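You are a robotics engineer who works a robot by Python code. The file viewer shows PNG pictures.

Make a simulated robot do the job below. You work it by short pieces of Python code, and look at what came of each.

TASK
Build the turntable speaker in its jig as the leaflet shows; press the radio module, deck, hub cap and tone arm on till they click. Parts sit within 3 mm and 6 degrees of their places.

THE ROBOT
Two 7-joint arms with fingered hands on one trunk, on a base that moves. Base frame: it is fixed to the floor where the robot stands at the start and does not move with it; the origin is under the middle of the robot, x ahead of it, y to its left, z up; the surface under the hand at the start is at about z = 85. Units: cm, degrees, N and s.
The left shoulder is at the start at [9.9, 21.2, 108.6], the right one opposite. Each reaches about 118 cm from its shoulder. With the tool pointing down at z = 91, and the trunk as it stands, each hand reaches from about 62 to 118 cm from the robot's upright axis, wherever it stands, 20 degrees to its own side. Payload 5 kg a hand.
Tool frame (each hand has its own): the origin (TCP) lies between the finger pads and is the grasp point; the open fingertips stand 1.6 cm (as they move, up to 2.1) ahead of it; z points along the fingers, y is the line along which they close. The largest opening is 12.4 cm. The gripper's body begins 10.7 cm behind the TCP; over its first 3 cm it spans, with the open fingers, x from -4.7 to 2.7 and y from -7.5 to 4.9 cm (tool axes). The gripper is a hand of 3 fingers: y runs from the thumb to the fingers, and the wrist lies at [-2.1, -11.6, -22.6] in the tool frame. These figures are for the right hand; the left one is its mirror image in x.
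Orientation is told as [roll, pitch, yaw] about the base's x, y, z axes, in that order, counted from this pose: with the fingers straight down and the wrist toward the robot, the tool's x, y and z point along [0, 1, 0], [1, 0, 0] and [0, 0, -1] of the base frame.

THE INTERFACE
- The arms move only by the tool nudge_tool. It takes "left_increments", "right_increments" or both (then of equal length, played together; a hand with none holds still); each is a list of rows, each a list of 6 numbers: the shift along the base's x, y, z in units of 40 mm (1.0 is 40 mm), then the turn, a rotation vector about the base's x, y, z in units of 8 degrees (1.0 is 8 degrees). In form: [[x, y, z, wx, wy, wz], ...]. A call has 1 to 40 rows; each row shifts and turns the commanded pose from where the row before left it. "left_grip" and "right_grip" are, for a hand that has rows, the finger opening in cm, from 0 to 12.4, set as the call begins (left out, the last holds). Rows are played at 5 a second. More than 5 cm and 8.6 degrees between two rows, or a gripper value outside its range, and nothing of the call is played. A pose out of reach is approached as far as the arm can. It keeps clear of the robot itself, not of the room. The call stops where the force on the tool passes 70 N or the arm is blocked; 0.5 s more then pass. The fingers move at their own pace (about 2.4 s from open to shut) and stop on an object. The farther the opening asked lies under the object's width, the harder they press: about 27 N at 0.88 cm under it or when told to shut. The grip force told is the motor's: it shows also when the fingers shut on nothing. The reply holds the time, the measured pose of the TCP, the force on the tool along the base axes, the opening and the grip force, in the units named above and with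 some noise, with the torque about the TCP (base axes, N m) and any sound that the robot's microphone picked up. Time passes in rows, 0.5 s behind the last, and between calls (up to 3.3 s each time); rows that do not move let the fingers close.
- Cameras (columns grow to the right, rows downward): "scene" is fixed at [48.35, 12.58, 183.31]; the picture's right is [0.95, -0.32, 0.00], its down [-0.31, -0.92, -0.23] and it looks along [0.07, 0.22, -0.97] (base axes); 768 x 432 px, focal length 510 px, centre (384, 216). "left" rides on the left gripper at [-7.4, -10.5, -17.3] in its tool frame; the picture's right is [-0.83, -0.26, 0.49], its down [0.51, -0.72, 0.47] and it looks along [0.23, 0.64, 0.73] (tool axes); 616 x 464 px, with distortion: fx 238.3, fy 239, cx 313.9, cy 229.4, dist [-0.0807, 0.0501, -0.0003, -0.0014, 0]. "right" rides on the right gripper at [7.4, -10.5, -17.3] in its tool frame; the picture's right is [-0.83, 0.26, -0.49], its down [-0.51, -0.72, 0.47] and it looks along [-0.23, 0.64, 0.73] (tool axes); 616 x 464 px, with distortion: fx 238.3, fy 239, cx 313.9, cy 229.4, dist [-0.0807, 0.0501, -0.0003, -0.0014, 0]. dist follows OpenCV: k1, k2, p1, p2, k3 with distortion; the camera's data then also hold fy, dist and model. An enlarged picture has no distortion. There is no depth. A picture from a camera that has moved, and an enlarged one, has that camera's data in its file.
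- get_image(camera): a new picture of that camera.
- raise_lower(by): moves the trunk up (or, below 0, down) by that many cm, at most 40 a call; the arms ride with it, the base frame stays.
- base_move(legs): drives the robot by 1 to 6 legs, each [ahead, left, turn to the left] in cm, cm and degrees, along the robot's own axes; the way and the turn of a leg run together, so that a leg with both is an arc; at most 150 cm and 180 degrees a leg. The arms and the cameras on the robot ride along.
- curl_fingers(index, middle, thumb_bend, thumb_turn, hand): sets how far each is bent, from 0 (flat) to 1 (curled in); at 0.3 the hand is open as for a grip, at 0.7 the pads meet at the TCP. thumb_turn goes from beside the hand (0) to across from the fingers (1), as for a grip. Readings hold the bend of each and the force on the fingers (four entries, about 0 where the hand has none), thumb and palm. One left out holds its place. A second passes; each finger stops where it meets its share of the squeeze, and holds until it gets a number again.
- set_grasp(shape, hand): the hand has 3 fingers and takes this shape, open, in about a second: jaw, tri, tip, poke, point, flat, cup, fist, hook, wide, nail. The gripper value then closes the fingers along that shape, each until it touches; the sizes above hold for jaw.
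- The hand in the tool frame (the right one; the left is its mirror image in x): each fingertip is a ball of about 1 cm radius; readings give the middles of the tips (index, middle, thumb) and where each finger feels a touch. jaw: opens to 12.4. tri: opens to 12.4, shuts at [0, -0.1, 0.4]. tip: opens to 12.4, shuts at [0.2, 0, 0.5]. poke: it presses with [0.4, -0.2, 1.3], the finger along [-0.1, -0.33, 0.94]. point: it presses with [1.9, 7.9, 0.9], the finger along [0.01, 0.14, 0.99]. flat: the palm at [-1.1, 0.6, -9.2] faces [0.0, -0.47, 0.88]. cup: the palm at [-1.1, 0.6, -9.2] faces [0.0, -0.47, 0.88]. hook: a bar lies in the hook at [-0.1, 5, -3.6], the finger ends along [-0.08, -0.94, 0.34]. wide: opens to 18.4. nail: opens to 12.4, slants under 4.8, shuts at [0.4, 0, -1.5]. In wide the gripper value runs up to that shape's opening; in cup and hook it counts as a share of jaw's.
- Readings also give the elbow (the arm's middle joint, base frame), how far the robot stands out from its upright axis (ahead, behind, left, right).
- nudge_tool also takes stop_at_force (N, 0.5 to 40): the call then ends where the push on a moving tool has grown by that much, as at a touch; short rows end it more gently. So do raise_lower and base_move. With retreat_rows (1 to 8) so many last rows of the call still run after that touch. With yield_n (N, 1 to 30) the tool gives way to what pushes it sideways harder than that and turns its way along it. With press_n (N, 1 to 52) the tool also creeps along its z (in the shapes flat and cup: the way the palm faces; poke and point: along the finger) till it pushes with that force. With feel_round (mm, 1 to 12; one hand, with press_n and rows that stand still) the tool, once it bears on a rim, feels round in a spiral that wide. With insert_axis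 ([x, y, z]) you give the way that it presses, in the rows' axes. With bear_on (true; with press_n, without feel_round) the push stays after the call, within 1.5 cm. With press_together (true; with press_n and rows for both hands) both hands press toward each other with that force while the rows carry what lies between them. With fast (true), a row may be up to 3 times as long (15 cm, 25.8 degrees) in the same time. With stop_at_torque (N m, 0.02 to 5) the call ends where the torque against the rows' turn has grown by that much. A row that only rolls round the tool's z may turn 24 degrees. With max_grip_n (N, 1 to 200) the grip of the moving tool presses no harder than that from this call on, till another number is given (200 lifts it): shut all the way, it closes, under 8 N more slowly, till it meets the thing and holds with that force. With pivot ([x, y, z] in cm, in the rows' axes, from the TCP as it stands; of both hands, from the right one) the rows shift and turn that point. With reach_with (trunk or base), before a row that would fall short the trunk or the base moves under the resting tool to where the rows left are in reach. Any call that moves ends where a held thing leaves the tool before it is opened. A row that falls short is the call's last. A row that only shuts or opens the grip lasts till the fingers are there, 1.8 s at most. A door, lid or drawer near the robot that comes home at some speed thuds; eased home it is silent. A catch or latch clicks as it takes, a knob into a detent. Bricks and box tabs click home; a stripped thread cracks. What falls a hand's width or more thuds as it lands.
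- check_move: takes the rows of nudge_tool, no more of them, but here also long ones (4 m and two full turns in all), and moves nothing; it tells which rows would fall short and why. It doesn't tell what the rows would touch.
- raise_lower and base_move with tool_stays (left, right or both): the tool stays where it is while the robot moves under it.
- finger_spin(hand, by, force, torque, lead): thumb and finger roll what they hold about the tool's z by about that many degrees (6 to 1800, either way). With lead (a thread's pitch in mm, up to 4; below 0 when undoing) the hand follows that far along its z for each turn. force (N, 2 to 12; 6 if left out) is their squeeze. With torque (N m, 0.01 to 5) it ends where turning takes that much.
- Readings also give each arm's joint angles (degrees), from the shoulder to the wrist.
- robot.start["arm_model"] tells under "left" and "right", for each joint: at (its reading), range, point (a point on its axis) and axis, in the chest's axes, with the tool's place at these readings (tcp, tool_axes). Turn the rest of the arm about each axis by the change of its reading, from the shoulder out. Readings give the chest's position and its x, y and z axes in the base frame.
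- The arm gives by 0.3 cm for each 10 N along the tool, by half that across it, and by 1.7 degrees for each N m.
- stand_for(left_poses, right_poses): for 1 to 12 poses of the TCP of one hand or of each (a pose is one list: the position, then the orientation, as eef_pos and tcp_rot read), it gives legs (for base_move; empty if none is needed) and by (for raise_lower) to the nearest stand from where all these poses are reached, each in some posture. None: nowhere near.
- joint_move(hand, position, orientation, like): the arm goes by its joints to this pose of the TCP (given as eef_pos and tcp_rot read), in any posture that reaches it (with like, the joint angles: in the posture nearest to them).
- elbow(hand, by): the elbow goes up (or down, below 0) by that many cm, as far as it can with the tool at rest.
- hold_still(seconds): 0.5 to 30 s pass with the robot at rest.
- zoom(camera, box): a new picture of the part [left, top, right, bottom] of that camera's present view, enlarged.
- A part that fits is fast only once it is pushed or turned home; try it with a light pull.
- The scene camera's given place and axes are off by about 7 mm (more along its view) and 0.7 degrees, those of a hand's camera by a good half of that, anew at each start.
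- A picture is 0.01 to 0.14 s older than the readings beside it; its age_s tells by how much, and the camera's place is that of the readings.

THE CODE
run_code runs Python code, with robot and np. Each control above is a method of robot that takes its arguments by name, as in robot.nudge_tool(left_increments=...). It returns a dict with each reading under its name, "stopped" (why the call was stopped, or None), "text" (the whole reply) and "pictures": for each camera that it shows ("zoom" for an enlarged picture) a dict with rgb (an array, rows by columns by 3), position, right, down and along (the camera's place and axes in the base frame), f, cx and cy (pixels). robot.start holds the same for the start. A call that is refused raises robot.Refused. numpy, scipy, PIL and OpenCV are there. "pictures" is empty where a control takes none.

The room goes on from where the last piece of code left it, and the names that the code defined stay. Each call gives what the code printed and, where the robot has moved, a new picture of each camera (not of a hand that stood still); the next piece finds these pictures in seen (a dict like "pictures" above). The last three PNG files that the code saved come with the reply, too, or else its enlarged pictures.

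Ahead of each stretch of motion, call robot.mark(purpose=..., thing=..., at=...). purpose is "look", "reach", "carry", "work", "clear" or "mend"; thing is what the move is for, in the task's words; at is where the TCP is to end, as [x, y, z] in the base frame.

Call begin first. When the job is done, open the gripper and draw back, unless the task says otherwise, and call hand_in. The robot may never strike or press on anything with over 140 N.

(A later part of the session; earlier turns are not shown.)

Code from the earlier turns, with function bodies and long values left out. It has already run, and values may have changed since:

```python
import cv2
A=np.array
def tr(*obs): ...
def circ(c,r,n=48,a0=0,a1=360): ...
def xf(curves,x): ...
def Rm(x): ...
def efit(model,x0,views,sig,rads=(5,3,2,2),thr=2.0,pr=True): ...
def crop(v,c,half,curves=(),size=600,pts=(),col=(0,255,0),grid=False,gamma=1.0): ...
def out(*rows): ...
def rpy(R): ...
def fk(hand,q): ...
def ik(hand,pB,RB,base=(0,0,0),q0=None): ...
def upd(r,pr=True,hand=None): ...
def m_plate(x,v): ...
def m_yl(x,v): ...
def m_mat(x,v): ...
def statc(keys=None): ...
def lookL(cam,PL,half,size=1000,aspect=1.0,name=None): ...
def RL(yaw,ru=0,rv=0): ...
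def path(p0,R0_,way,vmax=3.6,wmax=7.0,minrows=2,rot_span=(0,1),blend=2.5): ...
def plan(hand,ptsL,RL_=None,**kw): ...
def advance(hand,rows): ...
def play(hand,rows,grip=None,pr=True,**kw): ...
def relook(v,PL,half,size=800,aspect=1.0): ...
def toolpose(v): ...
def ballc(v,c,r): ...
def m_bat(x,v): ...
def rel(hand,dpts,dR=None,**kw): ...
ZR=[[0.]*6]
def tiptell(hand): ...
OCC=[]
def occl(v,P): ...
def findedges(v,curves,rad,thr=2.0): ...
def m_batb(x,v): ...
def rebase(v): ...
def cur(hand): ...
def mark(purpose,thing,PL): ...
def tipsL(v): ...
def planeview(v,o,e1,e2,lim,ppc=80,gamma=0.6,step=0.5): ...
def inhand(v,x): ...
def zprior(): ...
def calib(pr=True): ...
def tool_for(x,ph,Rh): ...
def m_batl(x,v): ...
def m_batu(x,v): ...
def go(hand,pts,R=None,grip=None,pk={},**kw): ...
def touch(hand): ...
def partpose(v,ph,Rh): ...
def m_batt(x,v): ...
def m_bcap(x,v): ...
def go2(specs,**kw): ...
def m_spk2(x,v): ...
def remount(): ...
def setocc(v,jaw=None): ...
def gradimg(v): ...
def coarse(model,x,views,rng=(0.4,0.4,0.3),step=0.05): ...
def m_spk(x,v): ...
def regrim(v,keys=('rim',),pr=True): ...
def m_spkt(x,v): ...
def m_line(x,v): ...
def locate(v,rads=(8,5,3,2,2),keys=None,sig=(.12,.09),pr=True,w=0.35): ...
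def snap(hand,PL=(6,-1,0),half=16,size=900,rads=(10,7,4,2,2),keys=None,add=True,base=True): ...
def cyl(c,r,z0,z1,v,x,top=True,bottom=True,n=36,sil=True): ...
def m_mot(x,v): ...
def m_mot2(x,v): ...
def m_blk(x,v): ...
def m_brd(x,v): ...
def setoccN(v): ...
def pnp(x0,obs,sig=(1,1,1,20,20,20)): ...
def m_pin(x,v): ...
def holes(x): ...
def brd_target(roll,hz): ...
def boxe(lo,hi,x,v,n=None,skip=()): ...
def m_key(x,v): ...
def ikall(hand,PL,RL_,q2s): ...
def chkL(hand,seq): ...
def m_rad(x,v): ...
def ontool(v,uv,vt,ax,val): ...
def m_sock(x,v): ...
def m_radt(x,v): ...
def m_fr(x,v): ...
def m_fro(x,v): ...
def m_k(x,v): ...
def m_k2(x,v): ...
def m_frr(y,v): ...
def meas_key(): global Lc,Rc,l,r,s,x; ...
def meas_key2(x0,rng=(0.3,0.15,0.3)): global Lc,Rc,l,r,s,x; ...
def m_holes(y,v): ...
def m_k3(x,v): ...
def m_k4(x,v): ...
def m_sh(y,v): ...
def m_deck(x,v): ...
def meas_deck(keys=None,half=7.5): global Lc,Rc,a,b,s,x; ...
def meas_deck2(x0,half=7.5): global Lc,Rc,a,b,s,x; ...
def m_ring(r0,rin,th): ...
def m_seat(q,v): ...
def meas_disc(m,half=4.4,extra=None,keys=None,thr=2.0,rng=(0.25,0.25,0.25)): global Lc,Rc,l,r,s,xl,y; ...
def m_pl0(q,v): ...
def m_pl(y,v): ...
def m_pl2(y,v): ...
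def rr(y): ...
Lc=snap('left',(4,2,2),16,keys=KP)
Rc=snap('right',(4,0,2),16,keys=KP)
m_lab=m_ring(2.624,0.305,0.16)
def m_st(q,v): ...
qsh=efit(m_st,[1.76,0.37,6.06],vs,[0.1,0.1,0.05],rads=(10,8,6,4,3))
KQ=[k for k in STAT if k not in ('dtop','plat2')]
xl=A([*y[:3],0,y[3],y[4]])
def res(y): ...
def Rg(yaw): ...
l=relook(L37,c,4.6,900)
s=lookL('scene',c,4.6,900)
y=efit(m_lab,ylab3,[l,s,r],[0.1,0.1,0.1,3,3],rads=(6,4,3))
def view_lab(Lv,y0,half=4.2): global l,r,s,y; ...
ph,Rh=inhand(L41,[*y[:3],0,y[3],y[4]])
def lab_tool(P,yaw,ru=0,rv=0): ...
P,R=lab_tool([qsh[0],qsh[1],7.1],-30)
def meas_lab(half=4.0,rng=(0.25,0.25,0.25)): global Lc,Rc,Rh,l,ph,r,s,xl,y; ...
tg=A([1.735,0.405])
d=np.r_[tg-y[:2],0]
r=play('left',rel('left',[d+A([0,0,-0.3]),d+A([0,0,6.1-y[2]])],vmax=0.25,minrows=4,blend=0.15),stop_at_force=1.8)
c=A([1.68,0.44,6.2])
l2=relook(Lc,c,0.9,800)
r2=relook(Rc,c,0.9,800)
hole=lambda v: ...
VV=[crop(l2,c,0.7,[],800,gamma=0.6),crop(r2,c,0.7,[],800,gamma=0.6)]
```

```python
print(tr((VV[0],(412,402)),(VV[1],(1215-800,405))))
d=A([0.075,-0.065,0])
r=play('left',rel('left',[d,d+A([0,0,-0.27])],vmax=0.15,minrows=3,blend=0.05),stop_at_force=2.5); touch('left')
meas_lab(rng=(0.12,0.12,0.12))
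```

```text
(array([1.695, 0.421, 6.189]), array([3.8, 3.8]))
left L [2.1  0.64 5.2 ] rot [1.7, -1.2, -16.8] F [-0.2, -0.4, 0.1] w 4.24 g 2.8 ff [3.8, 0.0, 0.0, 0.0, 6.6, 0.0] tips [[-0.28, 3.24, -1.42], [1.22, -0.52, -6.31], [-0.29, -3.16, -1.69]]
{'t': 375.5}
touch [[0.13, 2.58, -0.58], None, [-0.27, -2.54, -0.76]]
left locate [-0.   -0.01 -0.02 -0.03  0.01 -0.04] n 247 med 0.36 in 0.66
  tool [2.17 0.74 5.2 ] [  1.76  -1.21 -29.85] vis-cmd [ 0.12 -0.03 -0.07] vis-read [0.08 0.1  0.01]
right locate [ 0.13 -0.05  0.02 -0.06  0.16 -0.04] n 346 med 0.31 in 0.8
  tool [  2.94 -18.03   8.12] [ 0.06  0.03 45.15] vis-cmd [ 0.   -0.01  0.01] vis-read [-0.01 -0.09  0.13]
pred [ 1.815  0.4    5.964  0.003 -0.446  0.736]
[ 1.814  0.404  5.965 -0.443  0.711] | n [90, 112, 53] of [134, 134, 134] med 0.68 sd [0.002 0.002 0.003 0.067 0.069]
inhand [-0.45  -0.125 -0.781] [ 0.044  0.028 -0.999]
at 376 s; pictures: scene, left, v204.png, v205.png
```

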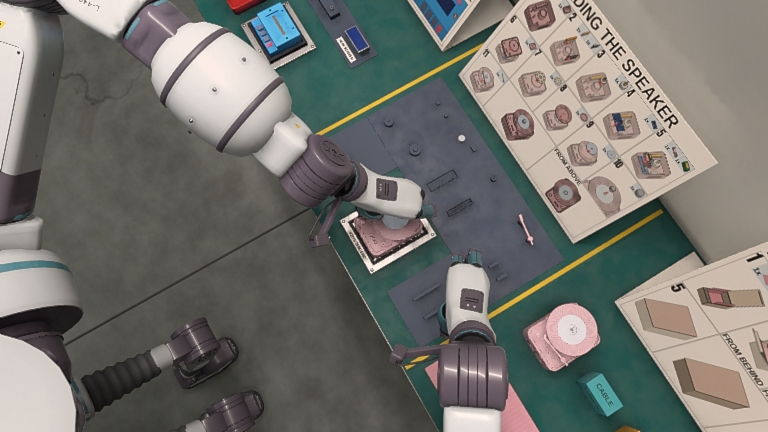

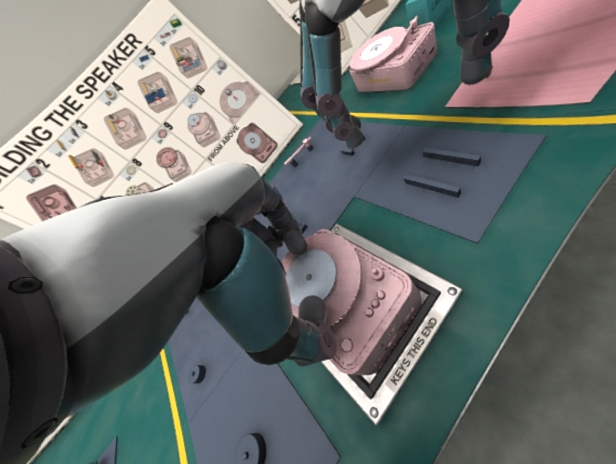

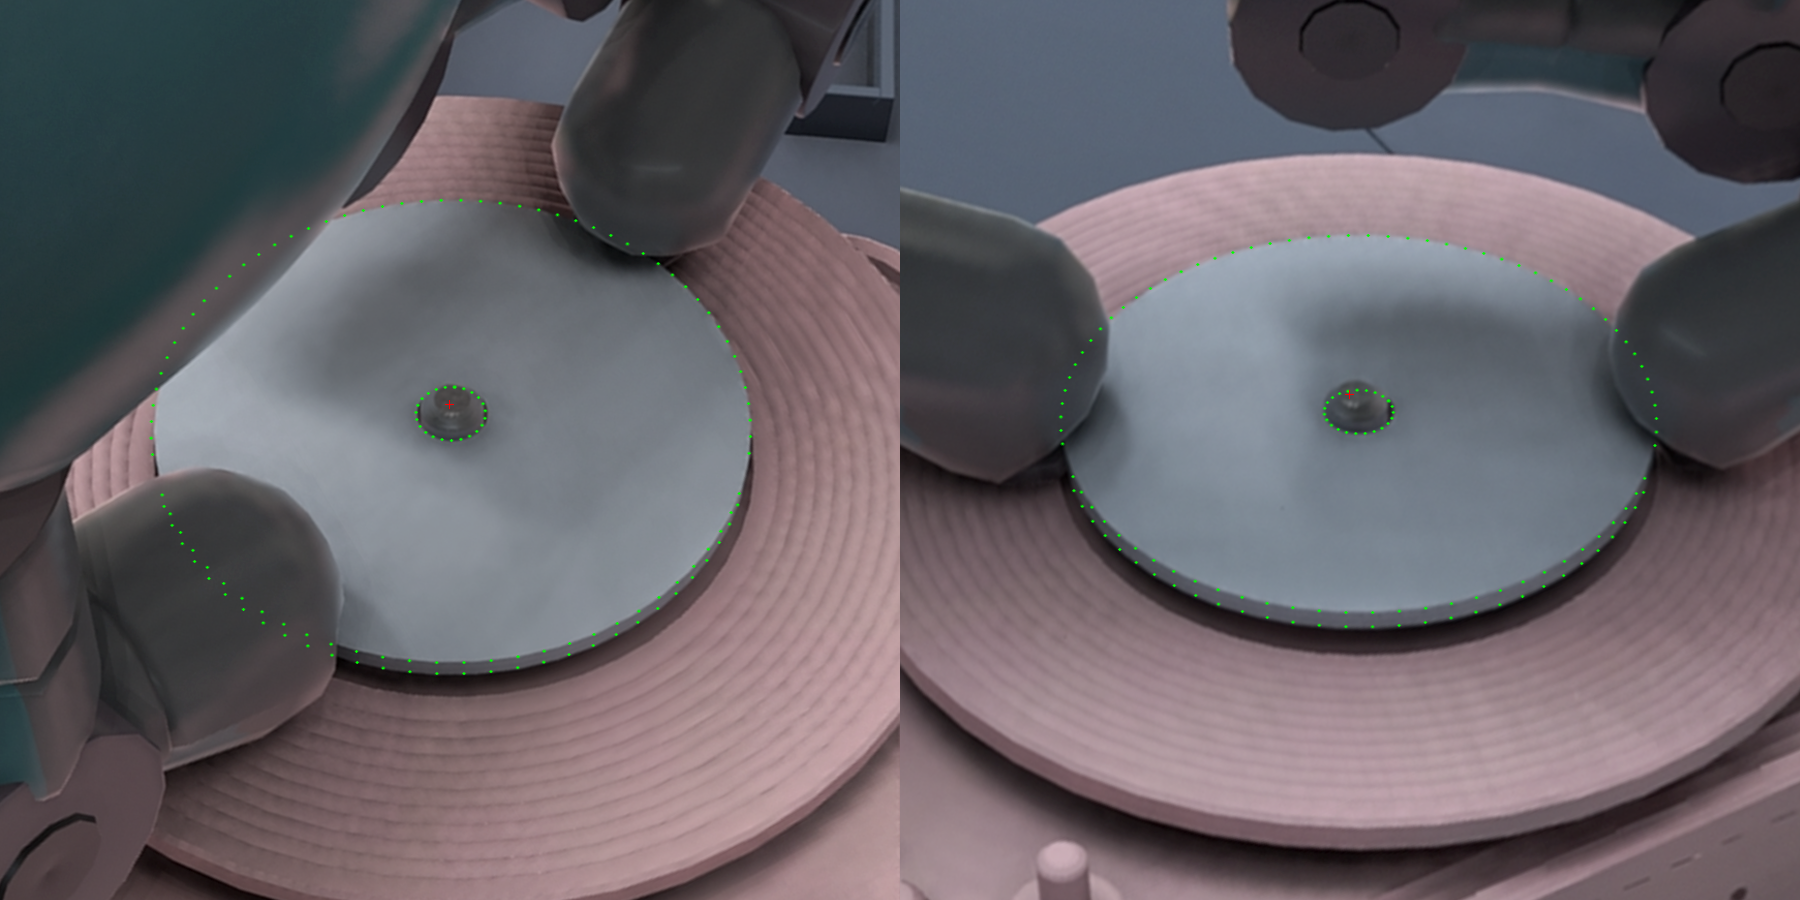

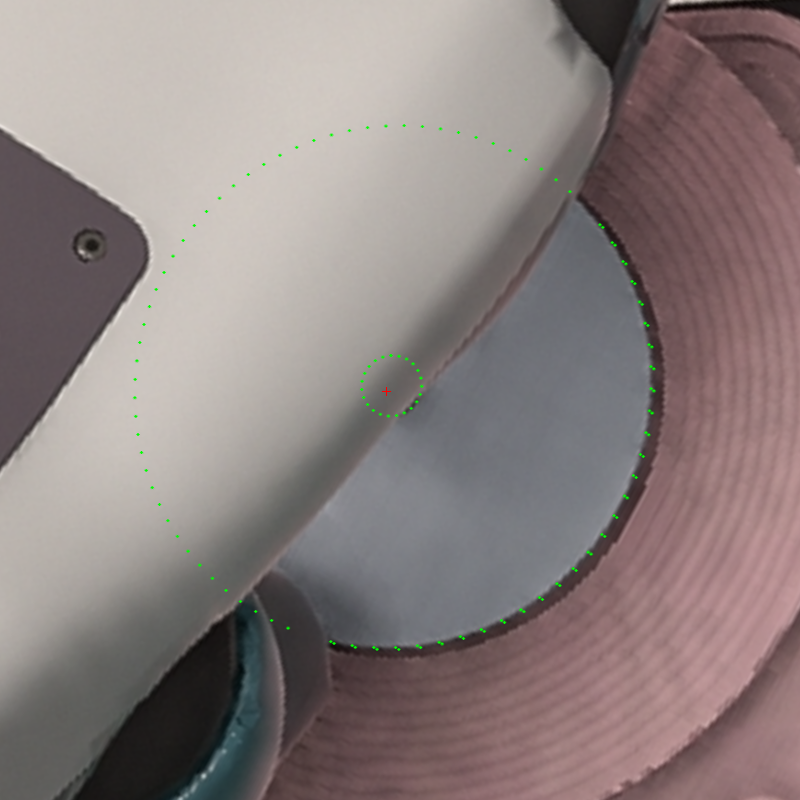

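```python
mark('clear','white label',(2.1,0.7,7.0))
rows=rel('left',[(-0.05,0.03,0.22)],minrows=2)+ZR*2
r=play('left',rows,grip=5.15); touch('left')
OCC.clear(); Lc=snap('left',(4,2,2),16,keys=KQ); setoccN(Lc)
lc=A([1.72,0.4,5.5]); l=relook(Lc,lc,4.1,900); r=relook(Rc,lc,4.1,900); s=lookL('scene',lc,4.1,900)
y=efit(m_lab,[1.78,0.4,5.53,0,0],[l,r],[0.1,0.1,0.2,4,4],rads=(10,6,4,3))
out([crop(l,lc,4,m_lab(y,l),900,gamma=0.9),crop(r,lc,4,m_lab(y,r),900,gamma=0.9)])
```

```text
left L [1.96 0.72 5.39] rot [1.7, -1.2, -16.8] F [0.7, -0.4, 0.0] w 5.11 g 0.0 ff [0.3, 0.0, 0.0, 0.0, 0.1, 0.0] tips [[-0.27, 3.67, -1.23], [1.29, -0.47, -5.73], [-0.3, -3.69, -1.38]]
{'t': 376.8}
touch None
left locate [ 0.05 -0.03 -0.   -0.04 -0.01 -0.04] n 254 med 0.42 in 0.64
  tool [2.09 0.78 5.42] [  1.75  -1.22 -29.85] vis-cmd [-0.03  0.01 -0.01] vis-read [0.13 0.06 0.03]
[ 1.726  0.415  5.563  0.079 -0.207] | n [87, 109] of [134, 134] med 0.65 sd [0.003 0.003 0.003 0.067 0.069]
at 377 s; pictures: scene, left, v206.png
```

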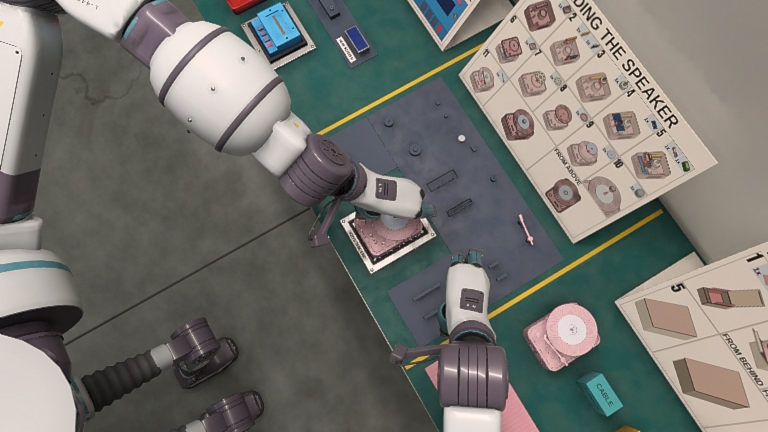

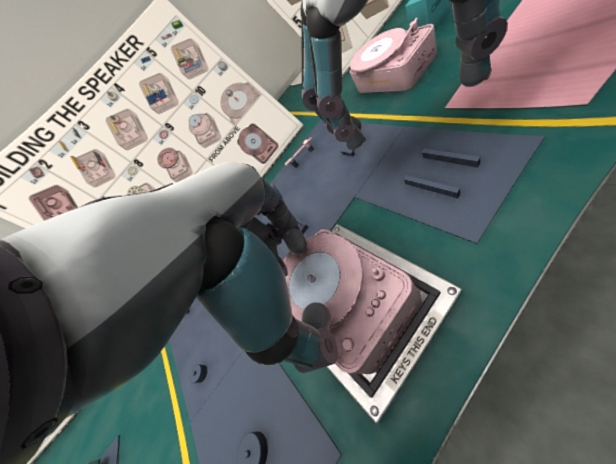

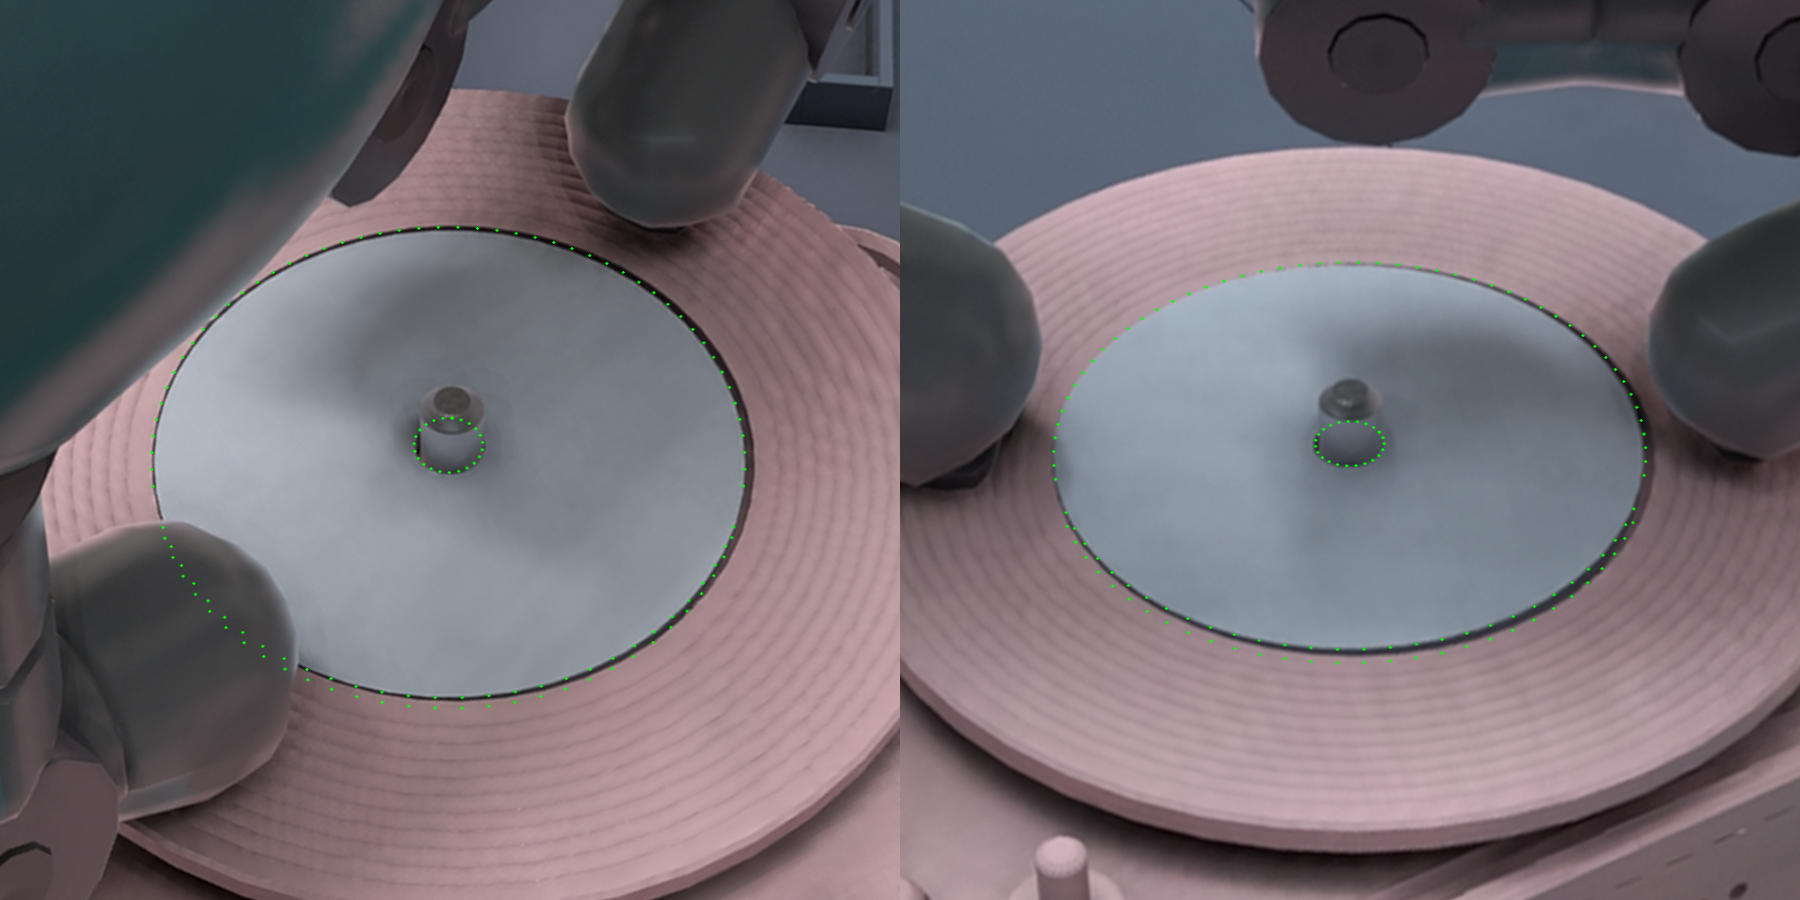

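```python
ylab_f=y.copy()
c=A([1.75,0.4,5.95]); l2=relook(Lc,c,0.9,700); r2=relook(Rc,c,0.9,700); OCC.clear()
q=efit(m_st,[1.75,0.41,6.2],[l2,r2],[0.1,0.1,0.1],rads=(30,20,12,8,6)); print(q)
cc=A([22.573,8.486,0.5]); sc=lookL('scene',cc,1.6,700); rc=relook(Rc,cc,1.6,700)
cs=A([13,-36,5.5])
print(Lc['p'],Rc['p'])
out([crop(l2,c,0.8,m_st(q,l2),500),crop(r2,c,0.8,m_st(q,r2),500),crop(sc,cc,1.5,[],500),crop(rc,cc,1.5,[],500)])
z1=robot.zoom(camera='left',box=[380,15,440,75])['pictures']['zoom']['rgb']
z2=robot.zoom(camera='scene',box=[535,295,605,365])['pictures']['zoom']['rgb']
z3=robot.zoom(camera='left',box=[215,80,285,170])['pictures']['zoom']['rgb']
rs=lambda z:cv2.resize(z,(int(z.shape[1]*640/z.shape[0]),640),interpolation=cv2.INTER_CUBIC)
im=np.hstack([rs(z1),rs(z2),rs(z3)]); print(im.shape); out([im[:,:2000]])
```

```text
[1.716 0.393 6.242] | n [11, 10] of [30, 30] med 1.09 sd [0.002 0.002 0.003]
[1.716 0.393 6.242]
[-11.397  -1.044  22.538] [-10.053 -20.06   25.76 ]
(640, 2843, 3)
at 377 s; pictures: v207.png, v208.png
```

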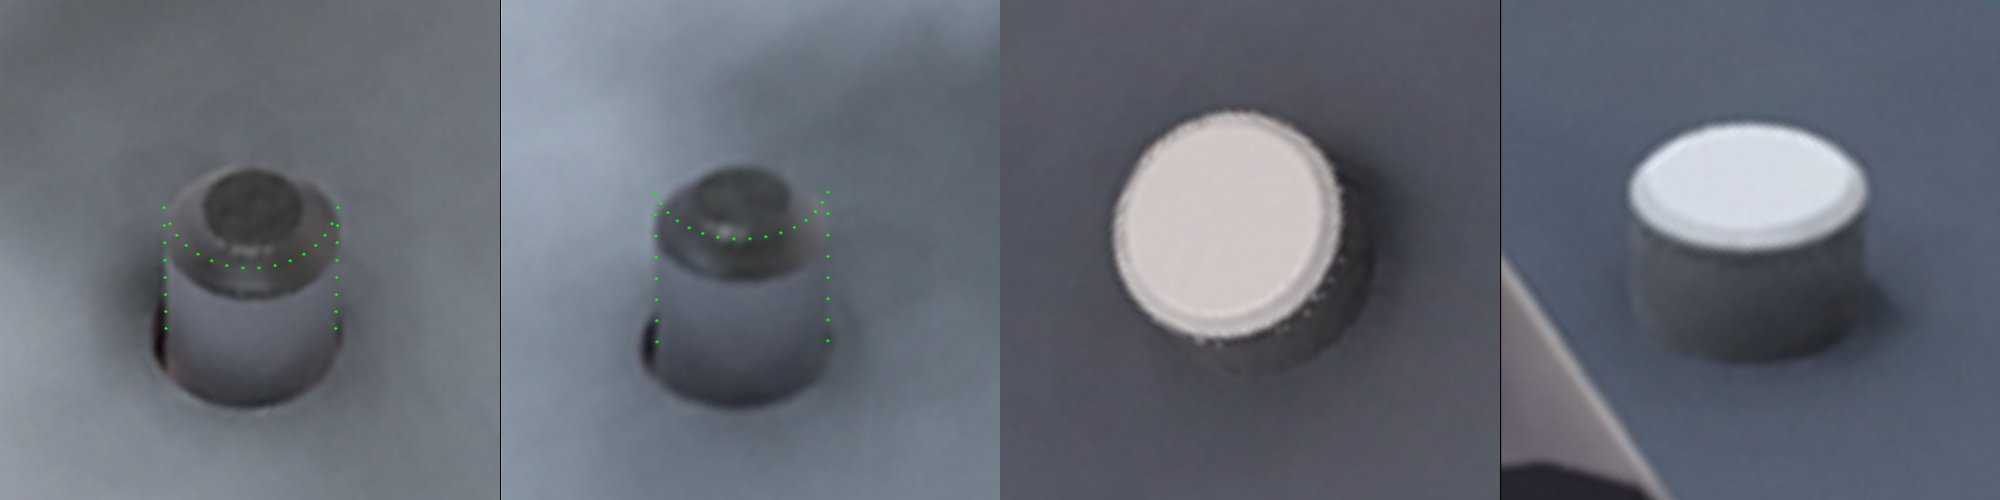

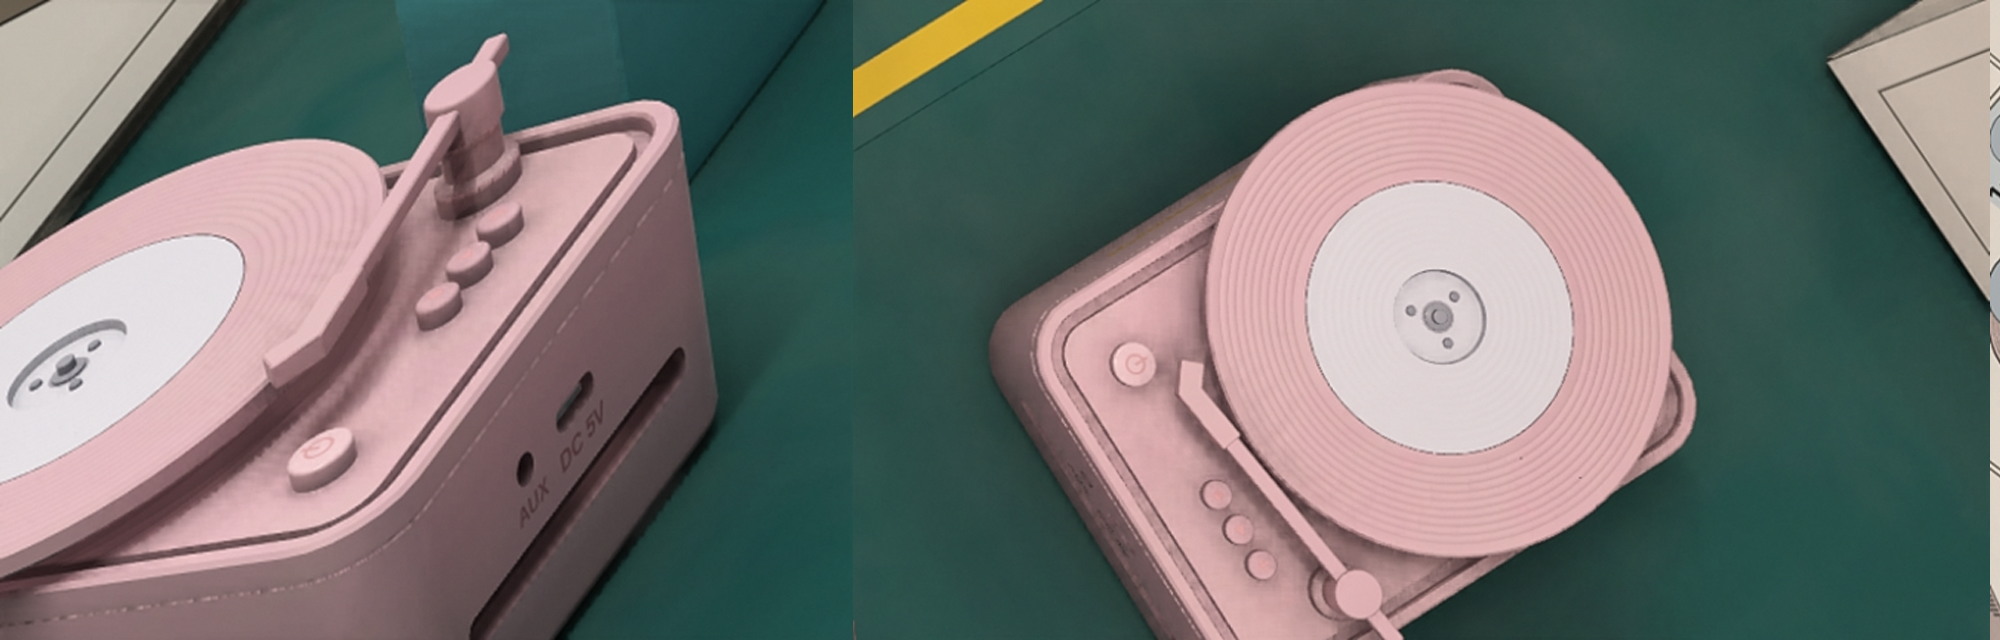

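```python
def m_cap(y,v,r0=0.7,hh=0.95,bev=0.08):
    "y: centre of top face u,v,h, tilt ru,rv"
    x6=[y[0],y[1],y[2],0,y[3] if len(y)>3 else 0,y[4] if len(y)>3 else 0]; R=Rm(x6); cam=R.T@(v['p']-A(y[:3])); az=np.degrees(np.arctan2(cam[1],cam[0]))
    o=[circ([0,0,-bev],r0,16,az-75,az+75),circ([0,0,0],r0-bev,16,az+110,az+250),circ([0,0,-hh],r0,14,az-60,az+60)]
    if cam[2]/np.linalg.norm(cam)<0.9:
        for a in (az-89,az+89):
            p=A([np.cos(np.radians(a)),np.sin(np.radians(a)),0])*r0; o.append(A([p+A([0,0,-t]) for t in np.linspace(bev+0.05,hh-0.05,8)]))
    return xf(o,x6)
OCC.clear()
m=lambda y,v:m_cap([y[0],y[1],y[2]],v,y[3],y[2],y[4])
yc=efit(m,[22.573,8.486,0.95,0.7,0.08],[sc,rc],[0.1,0.1,0.1,0.05,0.04],rads=(12,8,6,4))
qsh=efit(m_st,[1.75,0.41,6.04],[l2,r2],[0.1,0.1,0.03],rads=(12,8,6)); 
out([crop(sc,cc,1.5,m(yc,sc),600),crop(rc,cc,1.5,m(yc,rc),600),crop(l2,c,0.8,m_st(qsh,l2),600)])
Rcap=RL(-30,0,0); Pcap=A([yc[0],yc[1],yc[2]])-Rcap@A([-0.47,-0.2,-0.75]); print(Pcap)
print(chkL('left',[(A([2.1,0.8,7.6]),Rcap),(Pcap+A([0,0,4]),Rcap),(Pcap,Rcap)]))
```

```text
[22.645  8.547  0.99   0.717  0.135] | n [34, 33] of [46, 62] med 1.1 sd [0.004 0.003 0.003 0.001 0.004]
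[1.714 0.392 6.071] | n [25, 16] of [30, 30] med 1.18 sd [0.002 0.001 0.002]
[23.053  8.854  0.24 ]
every row is in reach
at 377 s; pictures: scene, v209.png
```

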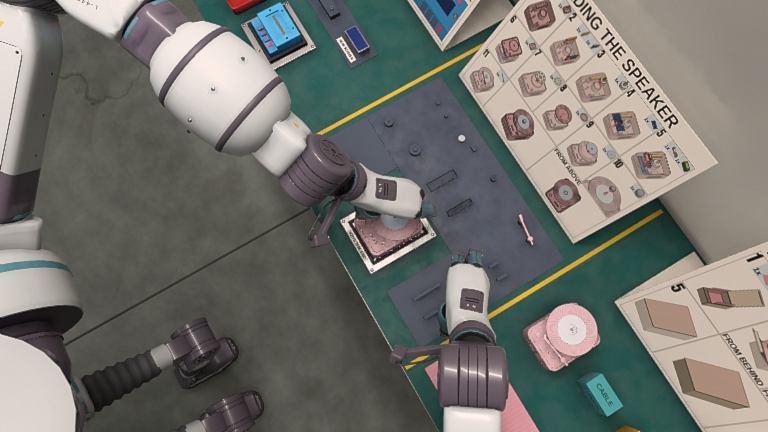

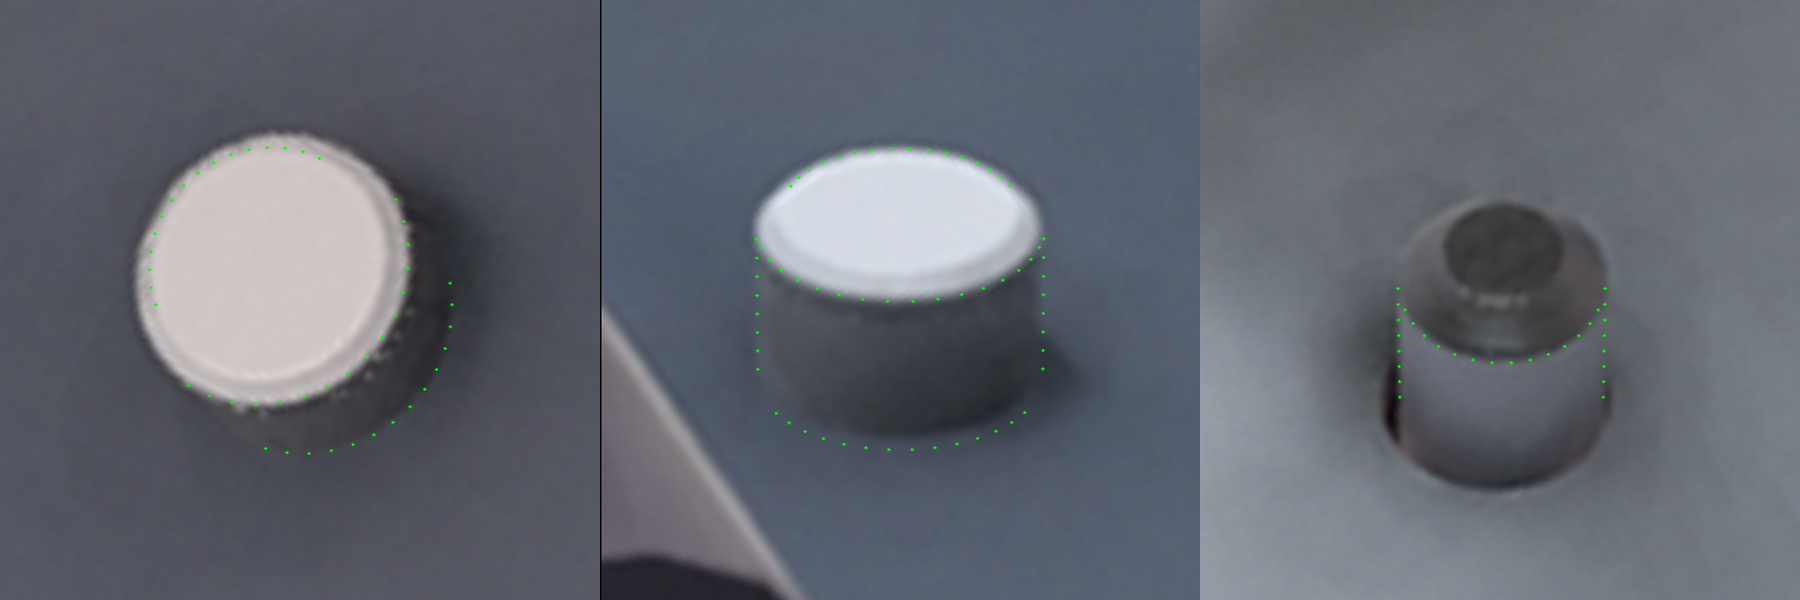

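```python
mark('reach','hub cap',Pcap)
p0=cur('left')[0]
r=go('left',[p0+A([0.2,0.1,2.4]),A([12,4.8,7.6]),Pcap+A([-0.6,-0.3,3.6]),Pcap+A([0,0,1.3])],Rcap,grip=1.9,pk=dict(vmax=3.0,blend=2.5),max_grip_n=200)
OCC.clear(); L42=snap('left',(16,6,0),16,keys=KQ); setoccN(L42)
cc=A([22.62,8.53,0.8])
def view_cap(Lv,y0,cc,Rv_=None,half=2.4,fit=None):
    global l,s,r
    Rv_=Rv_ or Rc
    l=relook(Lv,cc,half+0.1,800); s=lookL('scene',cc,half+0.1,800); r=relook(Rv_,cc,half+0.1,800); setoccN(Lv)
    yy=fit([l,s,r]); return yy
l=relook(L42,cc,2.5,800); s=lookL('scene',cc,2.5,800); r=relook(Rc,cc,2.5,800)
m=lambda y,v:m_cap([y[0],y[1],y[2]],v,y[3],y[5],y[4])
yc2=efit(m,[*yc,0.92],[l,sc,rc],[0.1,0.1,0.1,0.05,0.04,0.1],rads=(12,8,6,4))
tI,_,tT=tipsL(L42)
print('cap in tool',L42['tR'].T@(A(yc2[:3])-L42['tp']))
out([crop(l,cc,2.4,m(yc2,l),650,pts=[tI,tT]),crop(s,cc,2.4,m(yc2,s),650,pts=[tI,tT]),crop(r,cc,2.4,m(yc2,r),650,pts=[tI,tT])],[crop(sc,cc,1.5,m(yc2,sc),600),crop(rc,cc,1.5,m(yc2,rc),600),crop(l,cc,1.5,m(yc2,l),600)])
```

```text
left L [22.8   8.83  1.44] rot [-0.1, 0.1, -17.1] F [-0.7, 0.5, 0.0] w 1.84 g 0.0 ff [0.1, 0.0, 0.0, 0.1, 0.0, 0.0] tips [[-0.4, 1.92, -1.33], [1.3, -0.39, -5.65], [-0.3, -2.0, -1.58]]
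{'t': 379.7}
left locate [ 0.04  0.03  0.06  0.04 -0.   -0.02] n 240 med 0.14 in 0.96
  tool [23.04  8.86  1.62] [ -0.01   0.09 -30.16] vis-cmd [-0.01  0.01  0.08] vis-read [0.24 0.03 0.17]
[22.631  8.528  0.935  0.726  0.053  0.839] | n [39, 40, 41] of [62, 46, 62] med 1.02 sd [0.003 0.002 0.005 0.002 0.006 0.006]
cap in tool [-0.495 -0.185  0.684]
at 380 s; pictures: scene, left, v210.png, v211.png
```

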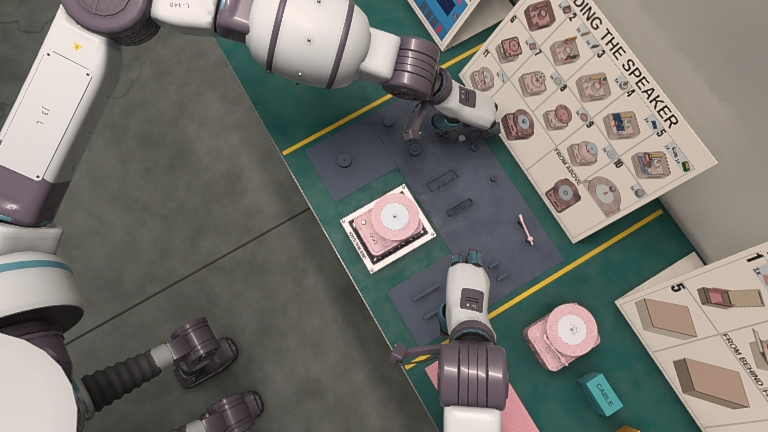

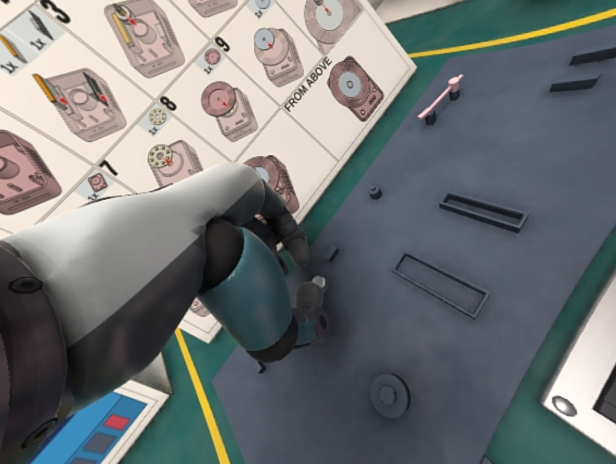

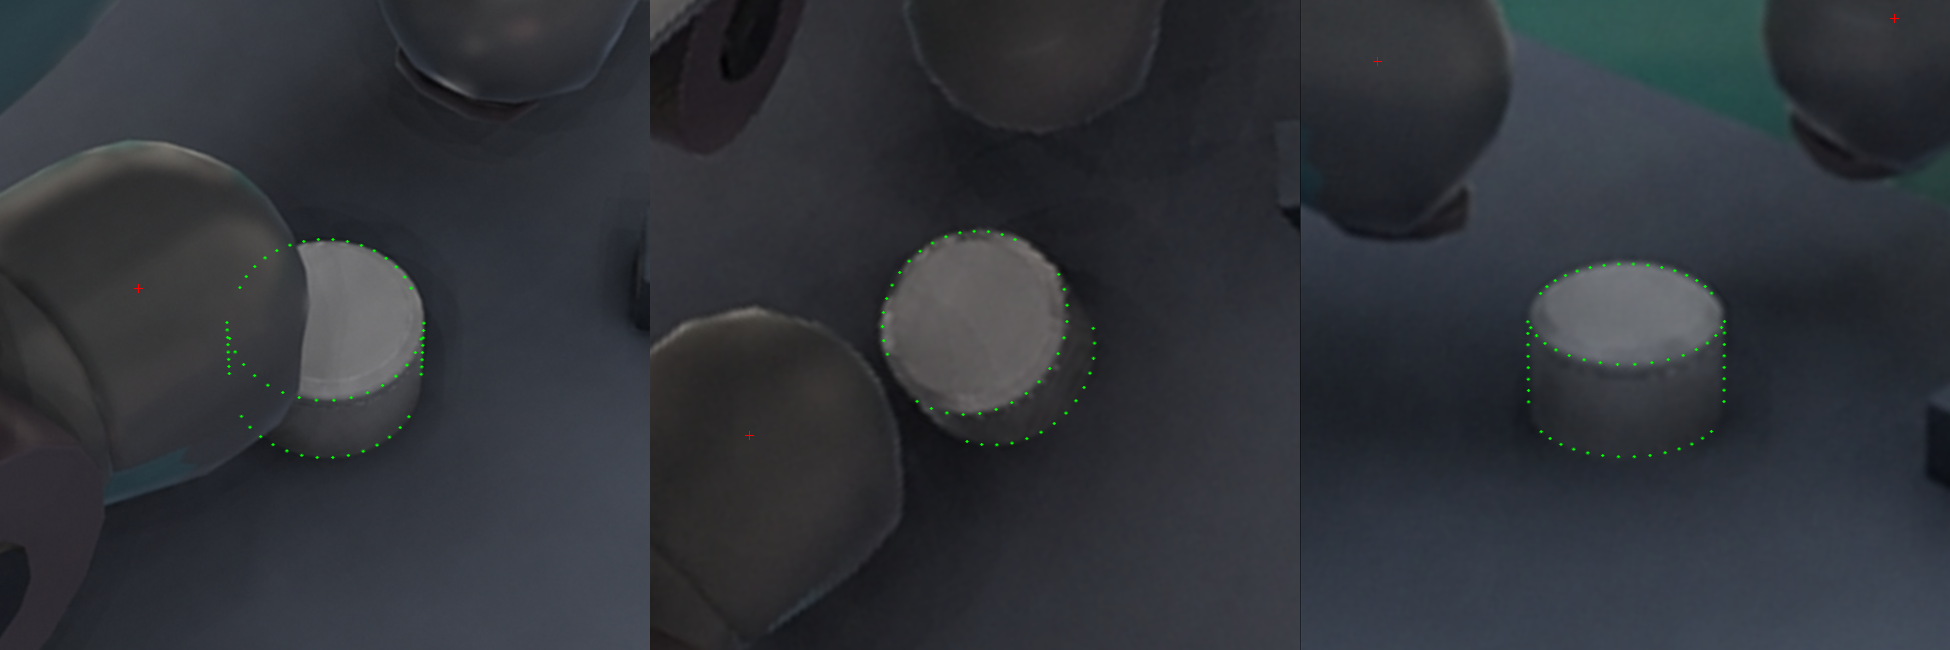

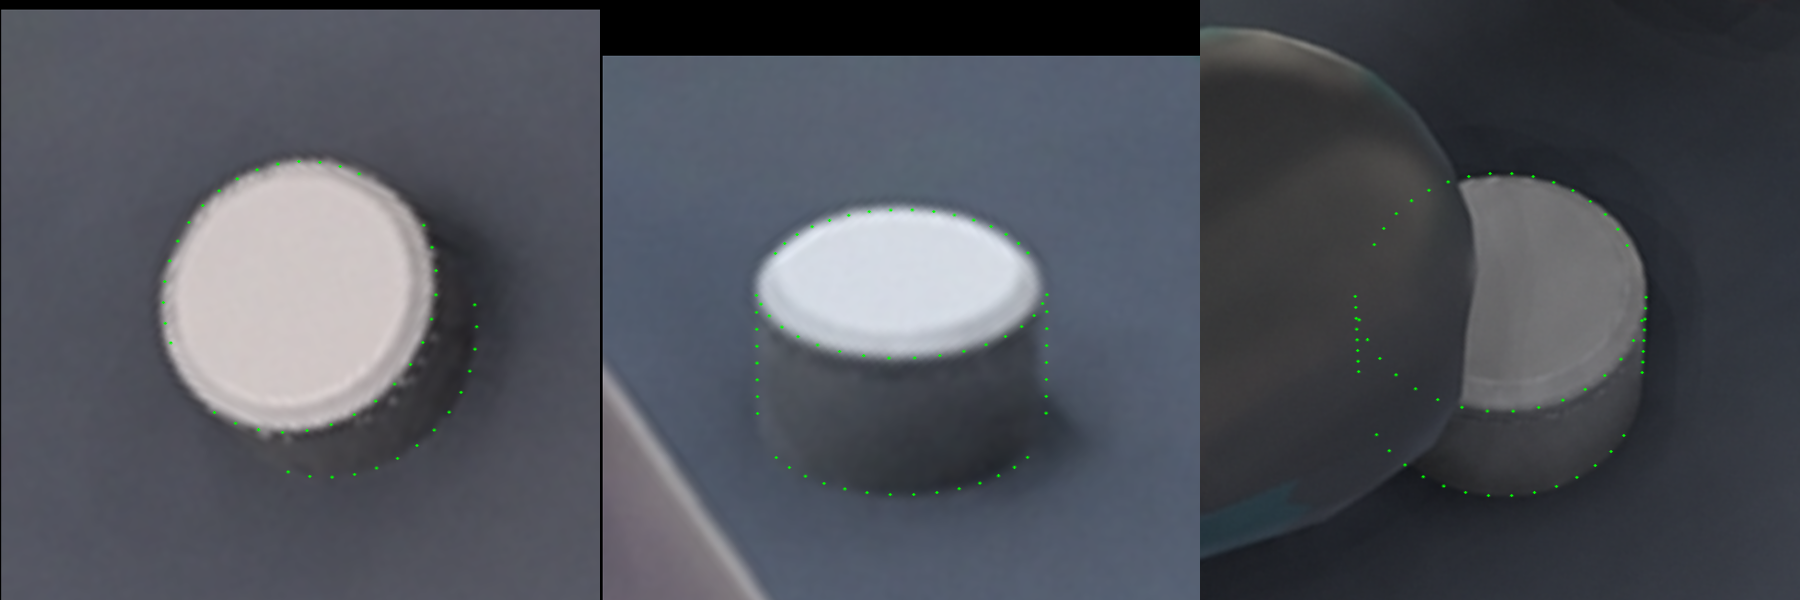

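```python
CAPD=dict(r0=0.72,hh=0.86,bev=0.055); mc=lambda y,v:m_cap(y,v,**CAPD)
d=L42['tR']@(A([-0.495,-0.185,0.684])-A([-0.48,-0.17,-0.8]))
r=play('left',rel('left',[d],vmax=0.5,minrows=4),stop_at_force=3); touch('left')
def see_cap(y0,c_snap=(16,6,0),half=2.2,sig=(0.1,0.1,0.1,1e-3,1e-3),rads=(10,6,4),pts=()):
    global l,s,r,y,Lv,ph,Rh
    OCC.clear(); Lv=snap('left',c_snap,16,keys=KQ); setoccN(Lv)
    if y0 is None: x=partpose(Lv,ph,Rh); y0=A([x[0],x[1],x[2],x[4],x[5]]); print('pred',y0)
    cc=A(y0[:3])-A([0,0,0.2]); l=relook(Lv,cc,half+0.1,800); s=lookL('scene',cc,half+0.1,800); r=relook(Rc,cc,half+0.1,800)
    y=efit(mc,y0,[l,s,r],sig,rads=rads); ph,Rh=inhand(Lv,[*y[:3],0,y[3],y[4]]); print('in tool',ph,Rh[:,2])
    tI,_,tT=tipsL(Lv)
    out([crop(v,cc,half,mc(y,v),650,pts=[tI,tT,*pts],gamma=0.7) for v in (l,s,r)])
see_cap(A([*yc2[:3],0,0]))
```

```text
left L [22.88  8.78  0.16] rot [0.0, 0.1, -17.1] F [0.0, -0.2, -0.4] w 1.84 g 0.1 ff [0.0, 0.0, 0.1, 0.1, 0.0, 0.0] tips [[-0.4, 1.92, -1.33], [1.3, -0.39, -5.65], [-0.3, -2.0, -1.58]]
{'t': 380.8}
touch None
left locate [-0.1   0.04  0.1   0.03  0.03  0.05] n 234 med 0.11 in 0.93
  tool [22.9   8.79  0.13] [ -0.05   0.05 -30.23] vis-cmd [-0.12 -0.07 -0.01] vis-read [ 0.02  0.01 -0.04]
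[22.608  8.532  0.965  0.    -0.   ] | n [38, 41, 49] of [62, 46, 62] med 1.7 sd [0.003 0.002 0.004 0.001 0.001]
in tool [-0.37  -0.119 -0.838] [-0.001 -0.001 -1.   ]
at 381 s; pictures: scene, left, v212.png
```

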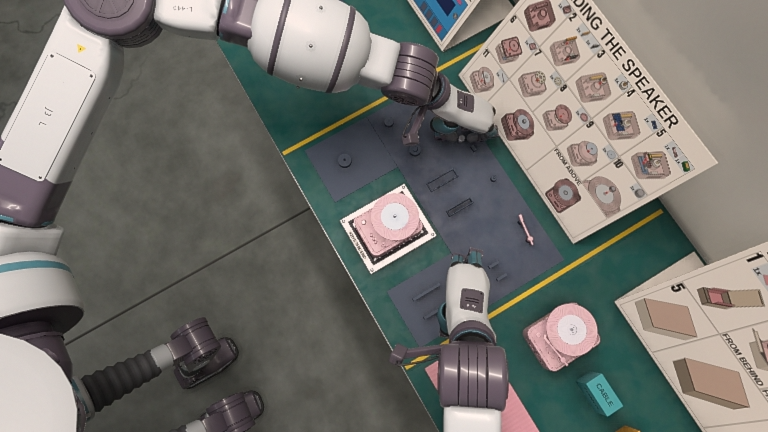

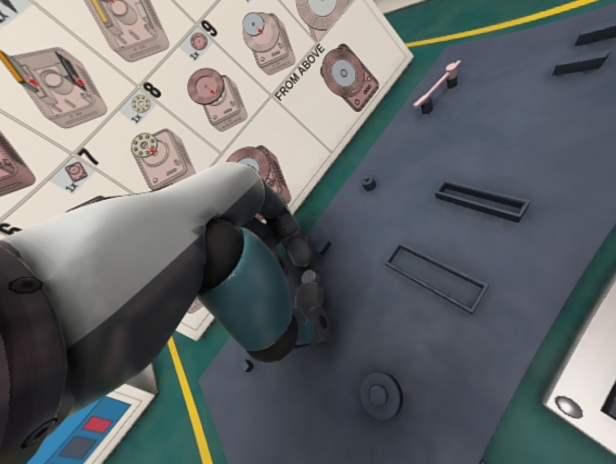

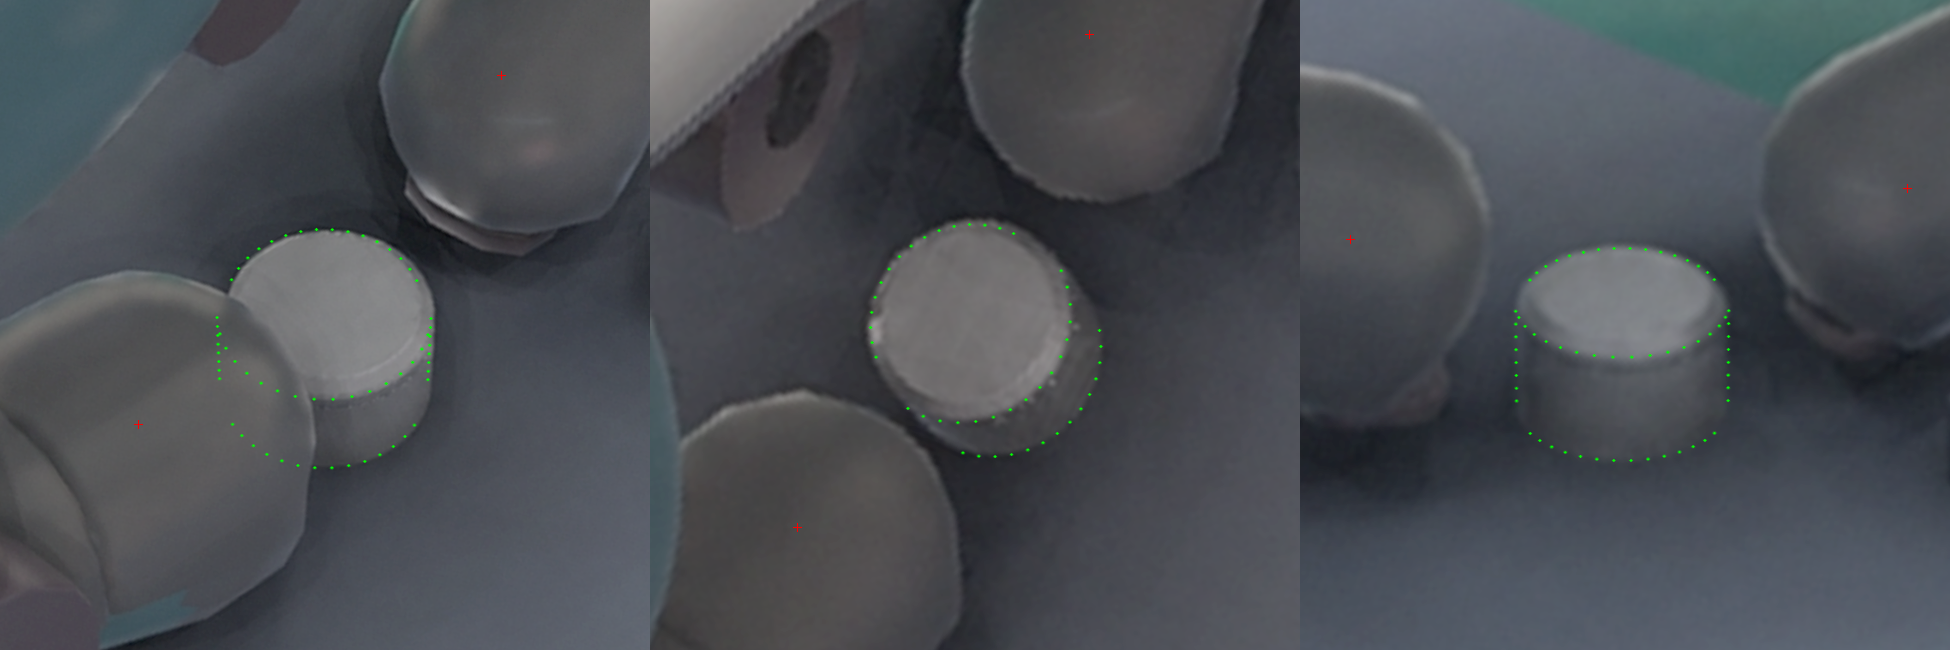

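```python
d=Lv['tR']@A([0.08,0.03,-0.02])
r=play('left',rel('left',[d],minrows=1)+ZR*6,grip=0,max_grip_n=5); touch('left')
mark('carry','hub cap',(2.1,0.7,5.7))
r=play('left',rel('left',[(0,0,1.0)],minrows=3)); touch('left')
ph=A([-0.48,-0.25,-0.78]); Rh=A([[0,1,0],[1,0,0],[0,0,-1.]])
see_cap(None,sig=(0.15,0.15,0.15,8,8),rads=(20,14,10,6,4))
```

```text
left L [22.93  8.86  0.21] rot [0.0, 0.0, -17.1] F [0.2, 1.0, 1.0] w 0.59 g 5.3 ff [4.8, 0.0, 0.0, 0.0, 4.7, 0.0] tips [[-0.66, 1.2, -1.38], [1.25, -0.28, -6.81], [-0.19, -1.48, -1.6]]
{'t': 383.0}
touch [[-0.43, 0.56, -0.55], None, [-0.32, -0.82, -0.63]]
left L [22.86  8.76  1.  ] rot [0.0, 0.1, -17.1] F [-0.1, 0.6, -0.7] w 0.59 g 4.5 ff [4.5, 0.1, 0.0, 0.0, 4.8, 0.0] tips [[-0.65, 1.26, -1.48], [1.25, -0.28, -6.81], [-0.19, -1.48, -1.6]]
{'t': 384.0}
touch [[-0.46, 0.63, -0.63], None, [-0.26, -0.81, -0.58]]
left locate [-0.13 -0.01  0.06  0.08  0.09 -0.03] n 236 med 0.15 in 0.96
  tool [22.99  8.83  1.15] [  0.05   0.03 -30.14] vis-cmd [ 0.03 -0.02  0.  ] vis-read [0.13 0.07 0.15]
pred [22.538  8.538  1.929  0.062  0.002]
[22.483  8.513  1.96   0.653 -4.183] | n [29, 28, 33] of [62, 46, 62] med 1.04 sd [0.004 0.003 0.005 0.267 0.333]
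in tool [-0.528 -0.285 -0.811] [-0.046 -0.058 -0.997]
at 384 s; pictures: scene, left, v213.png
```

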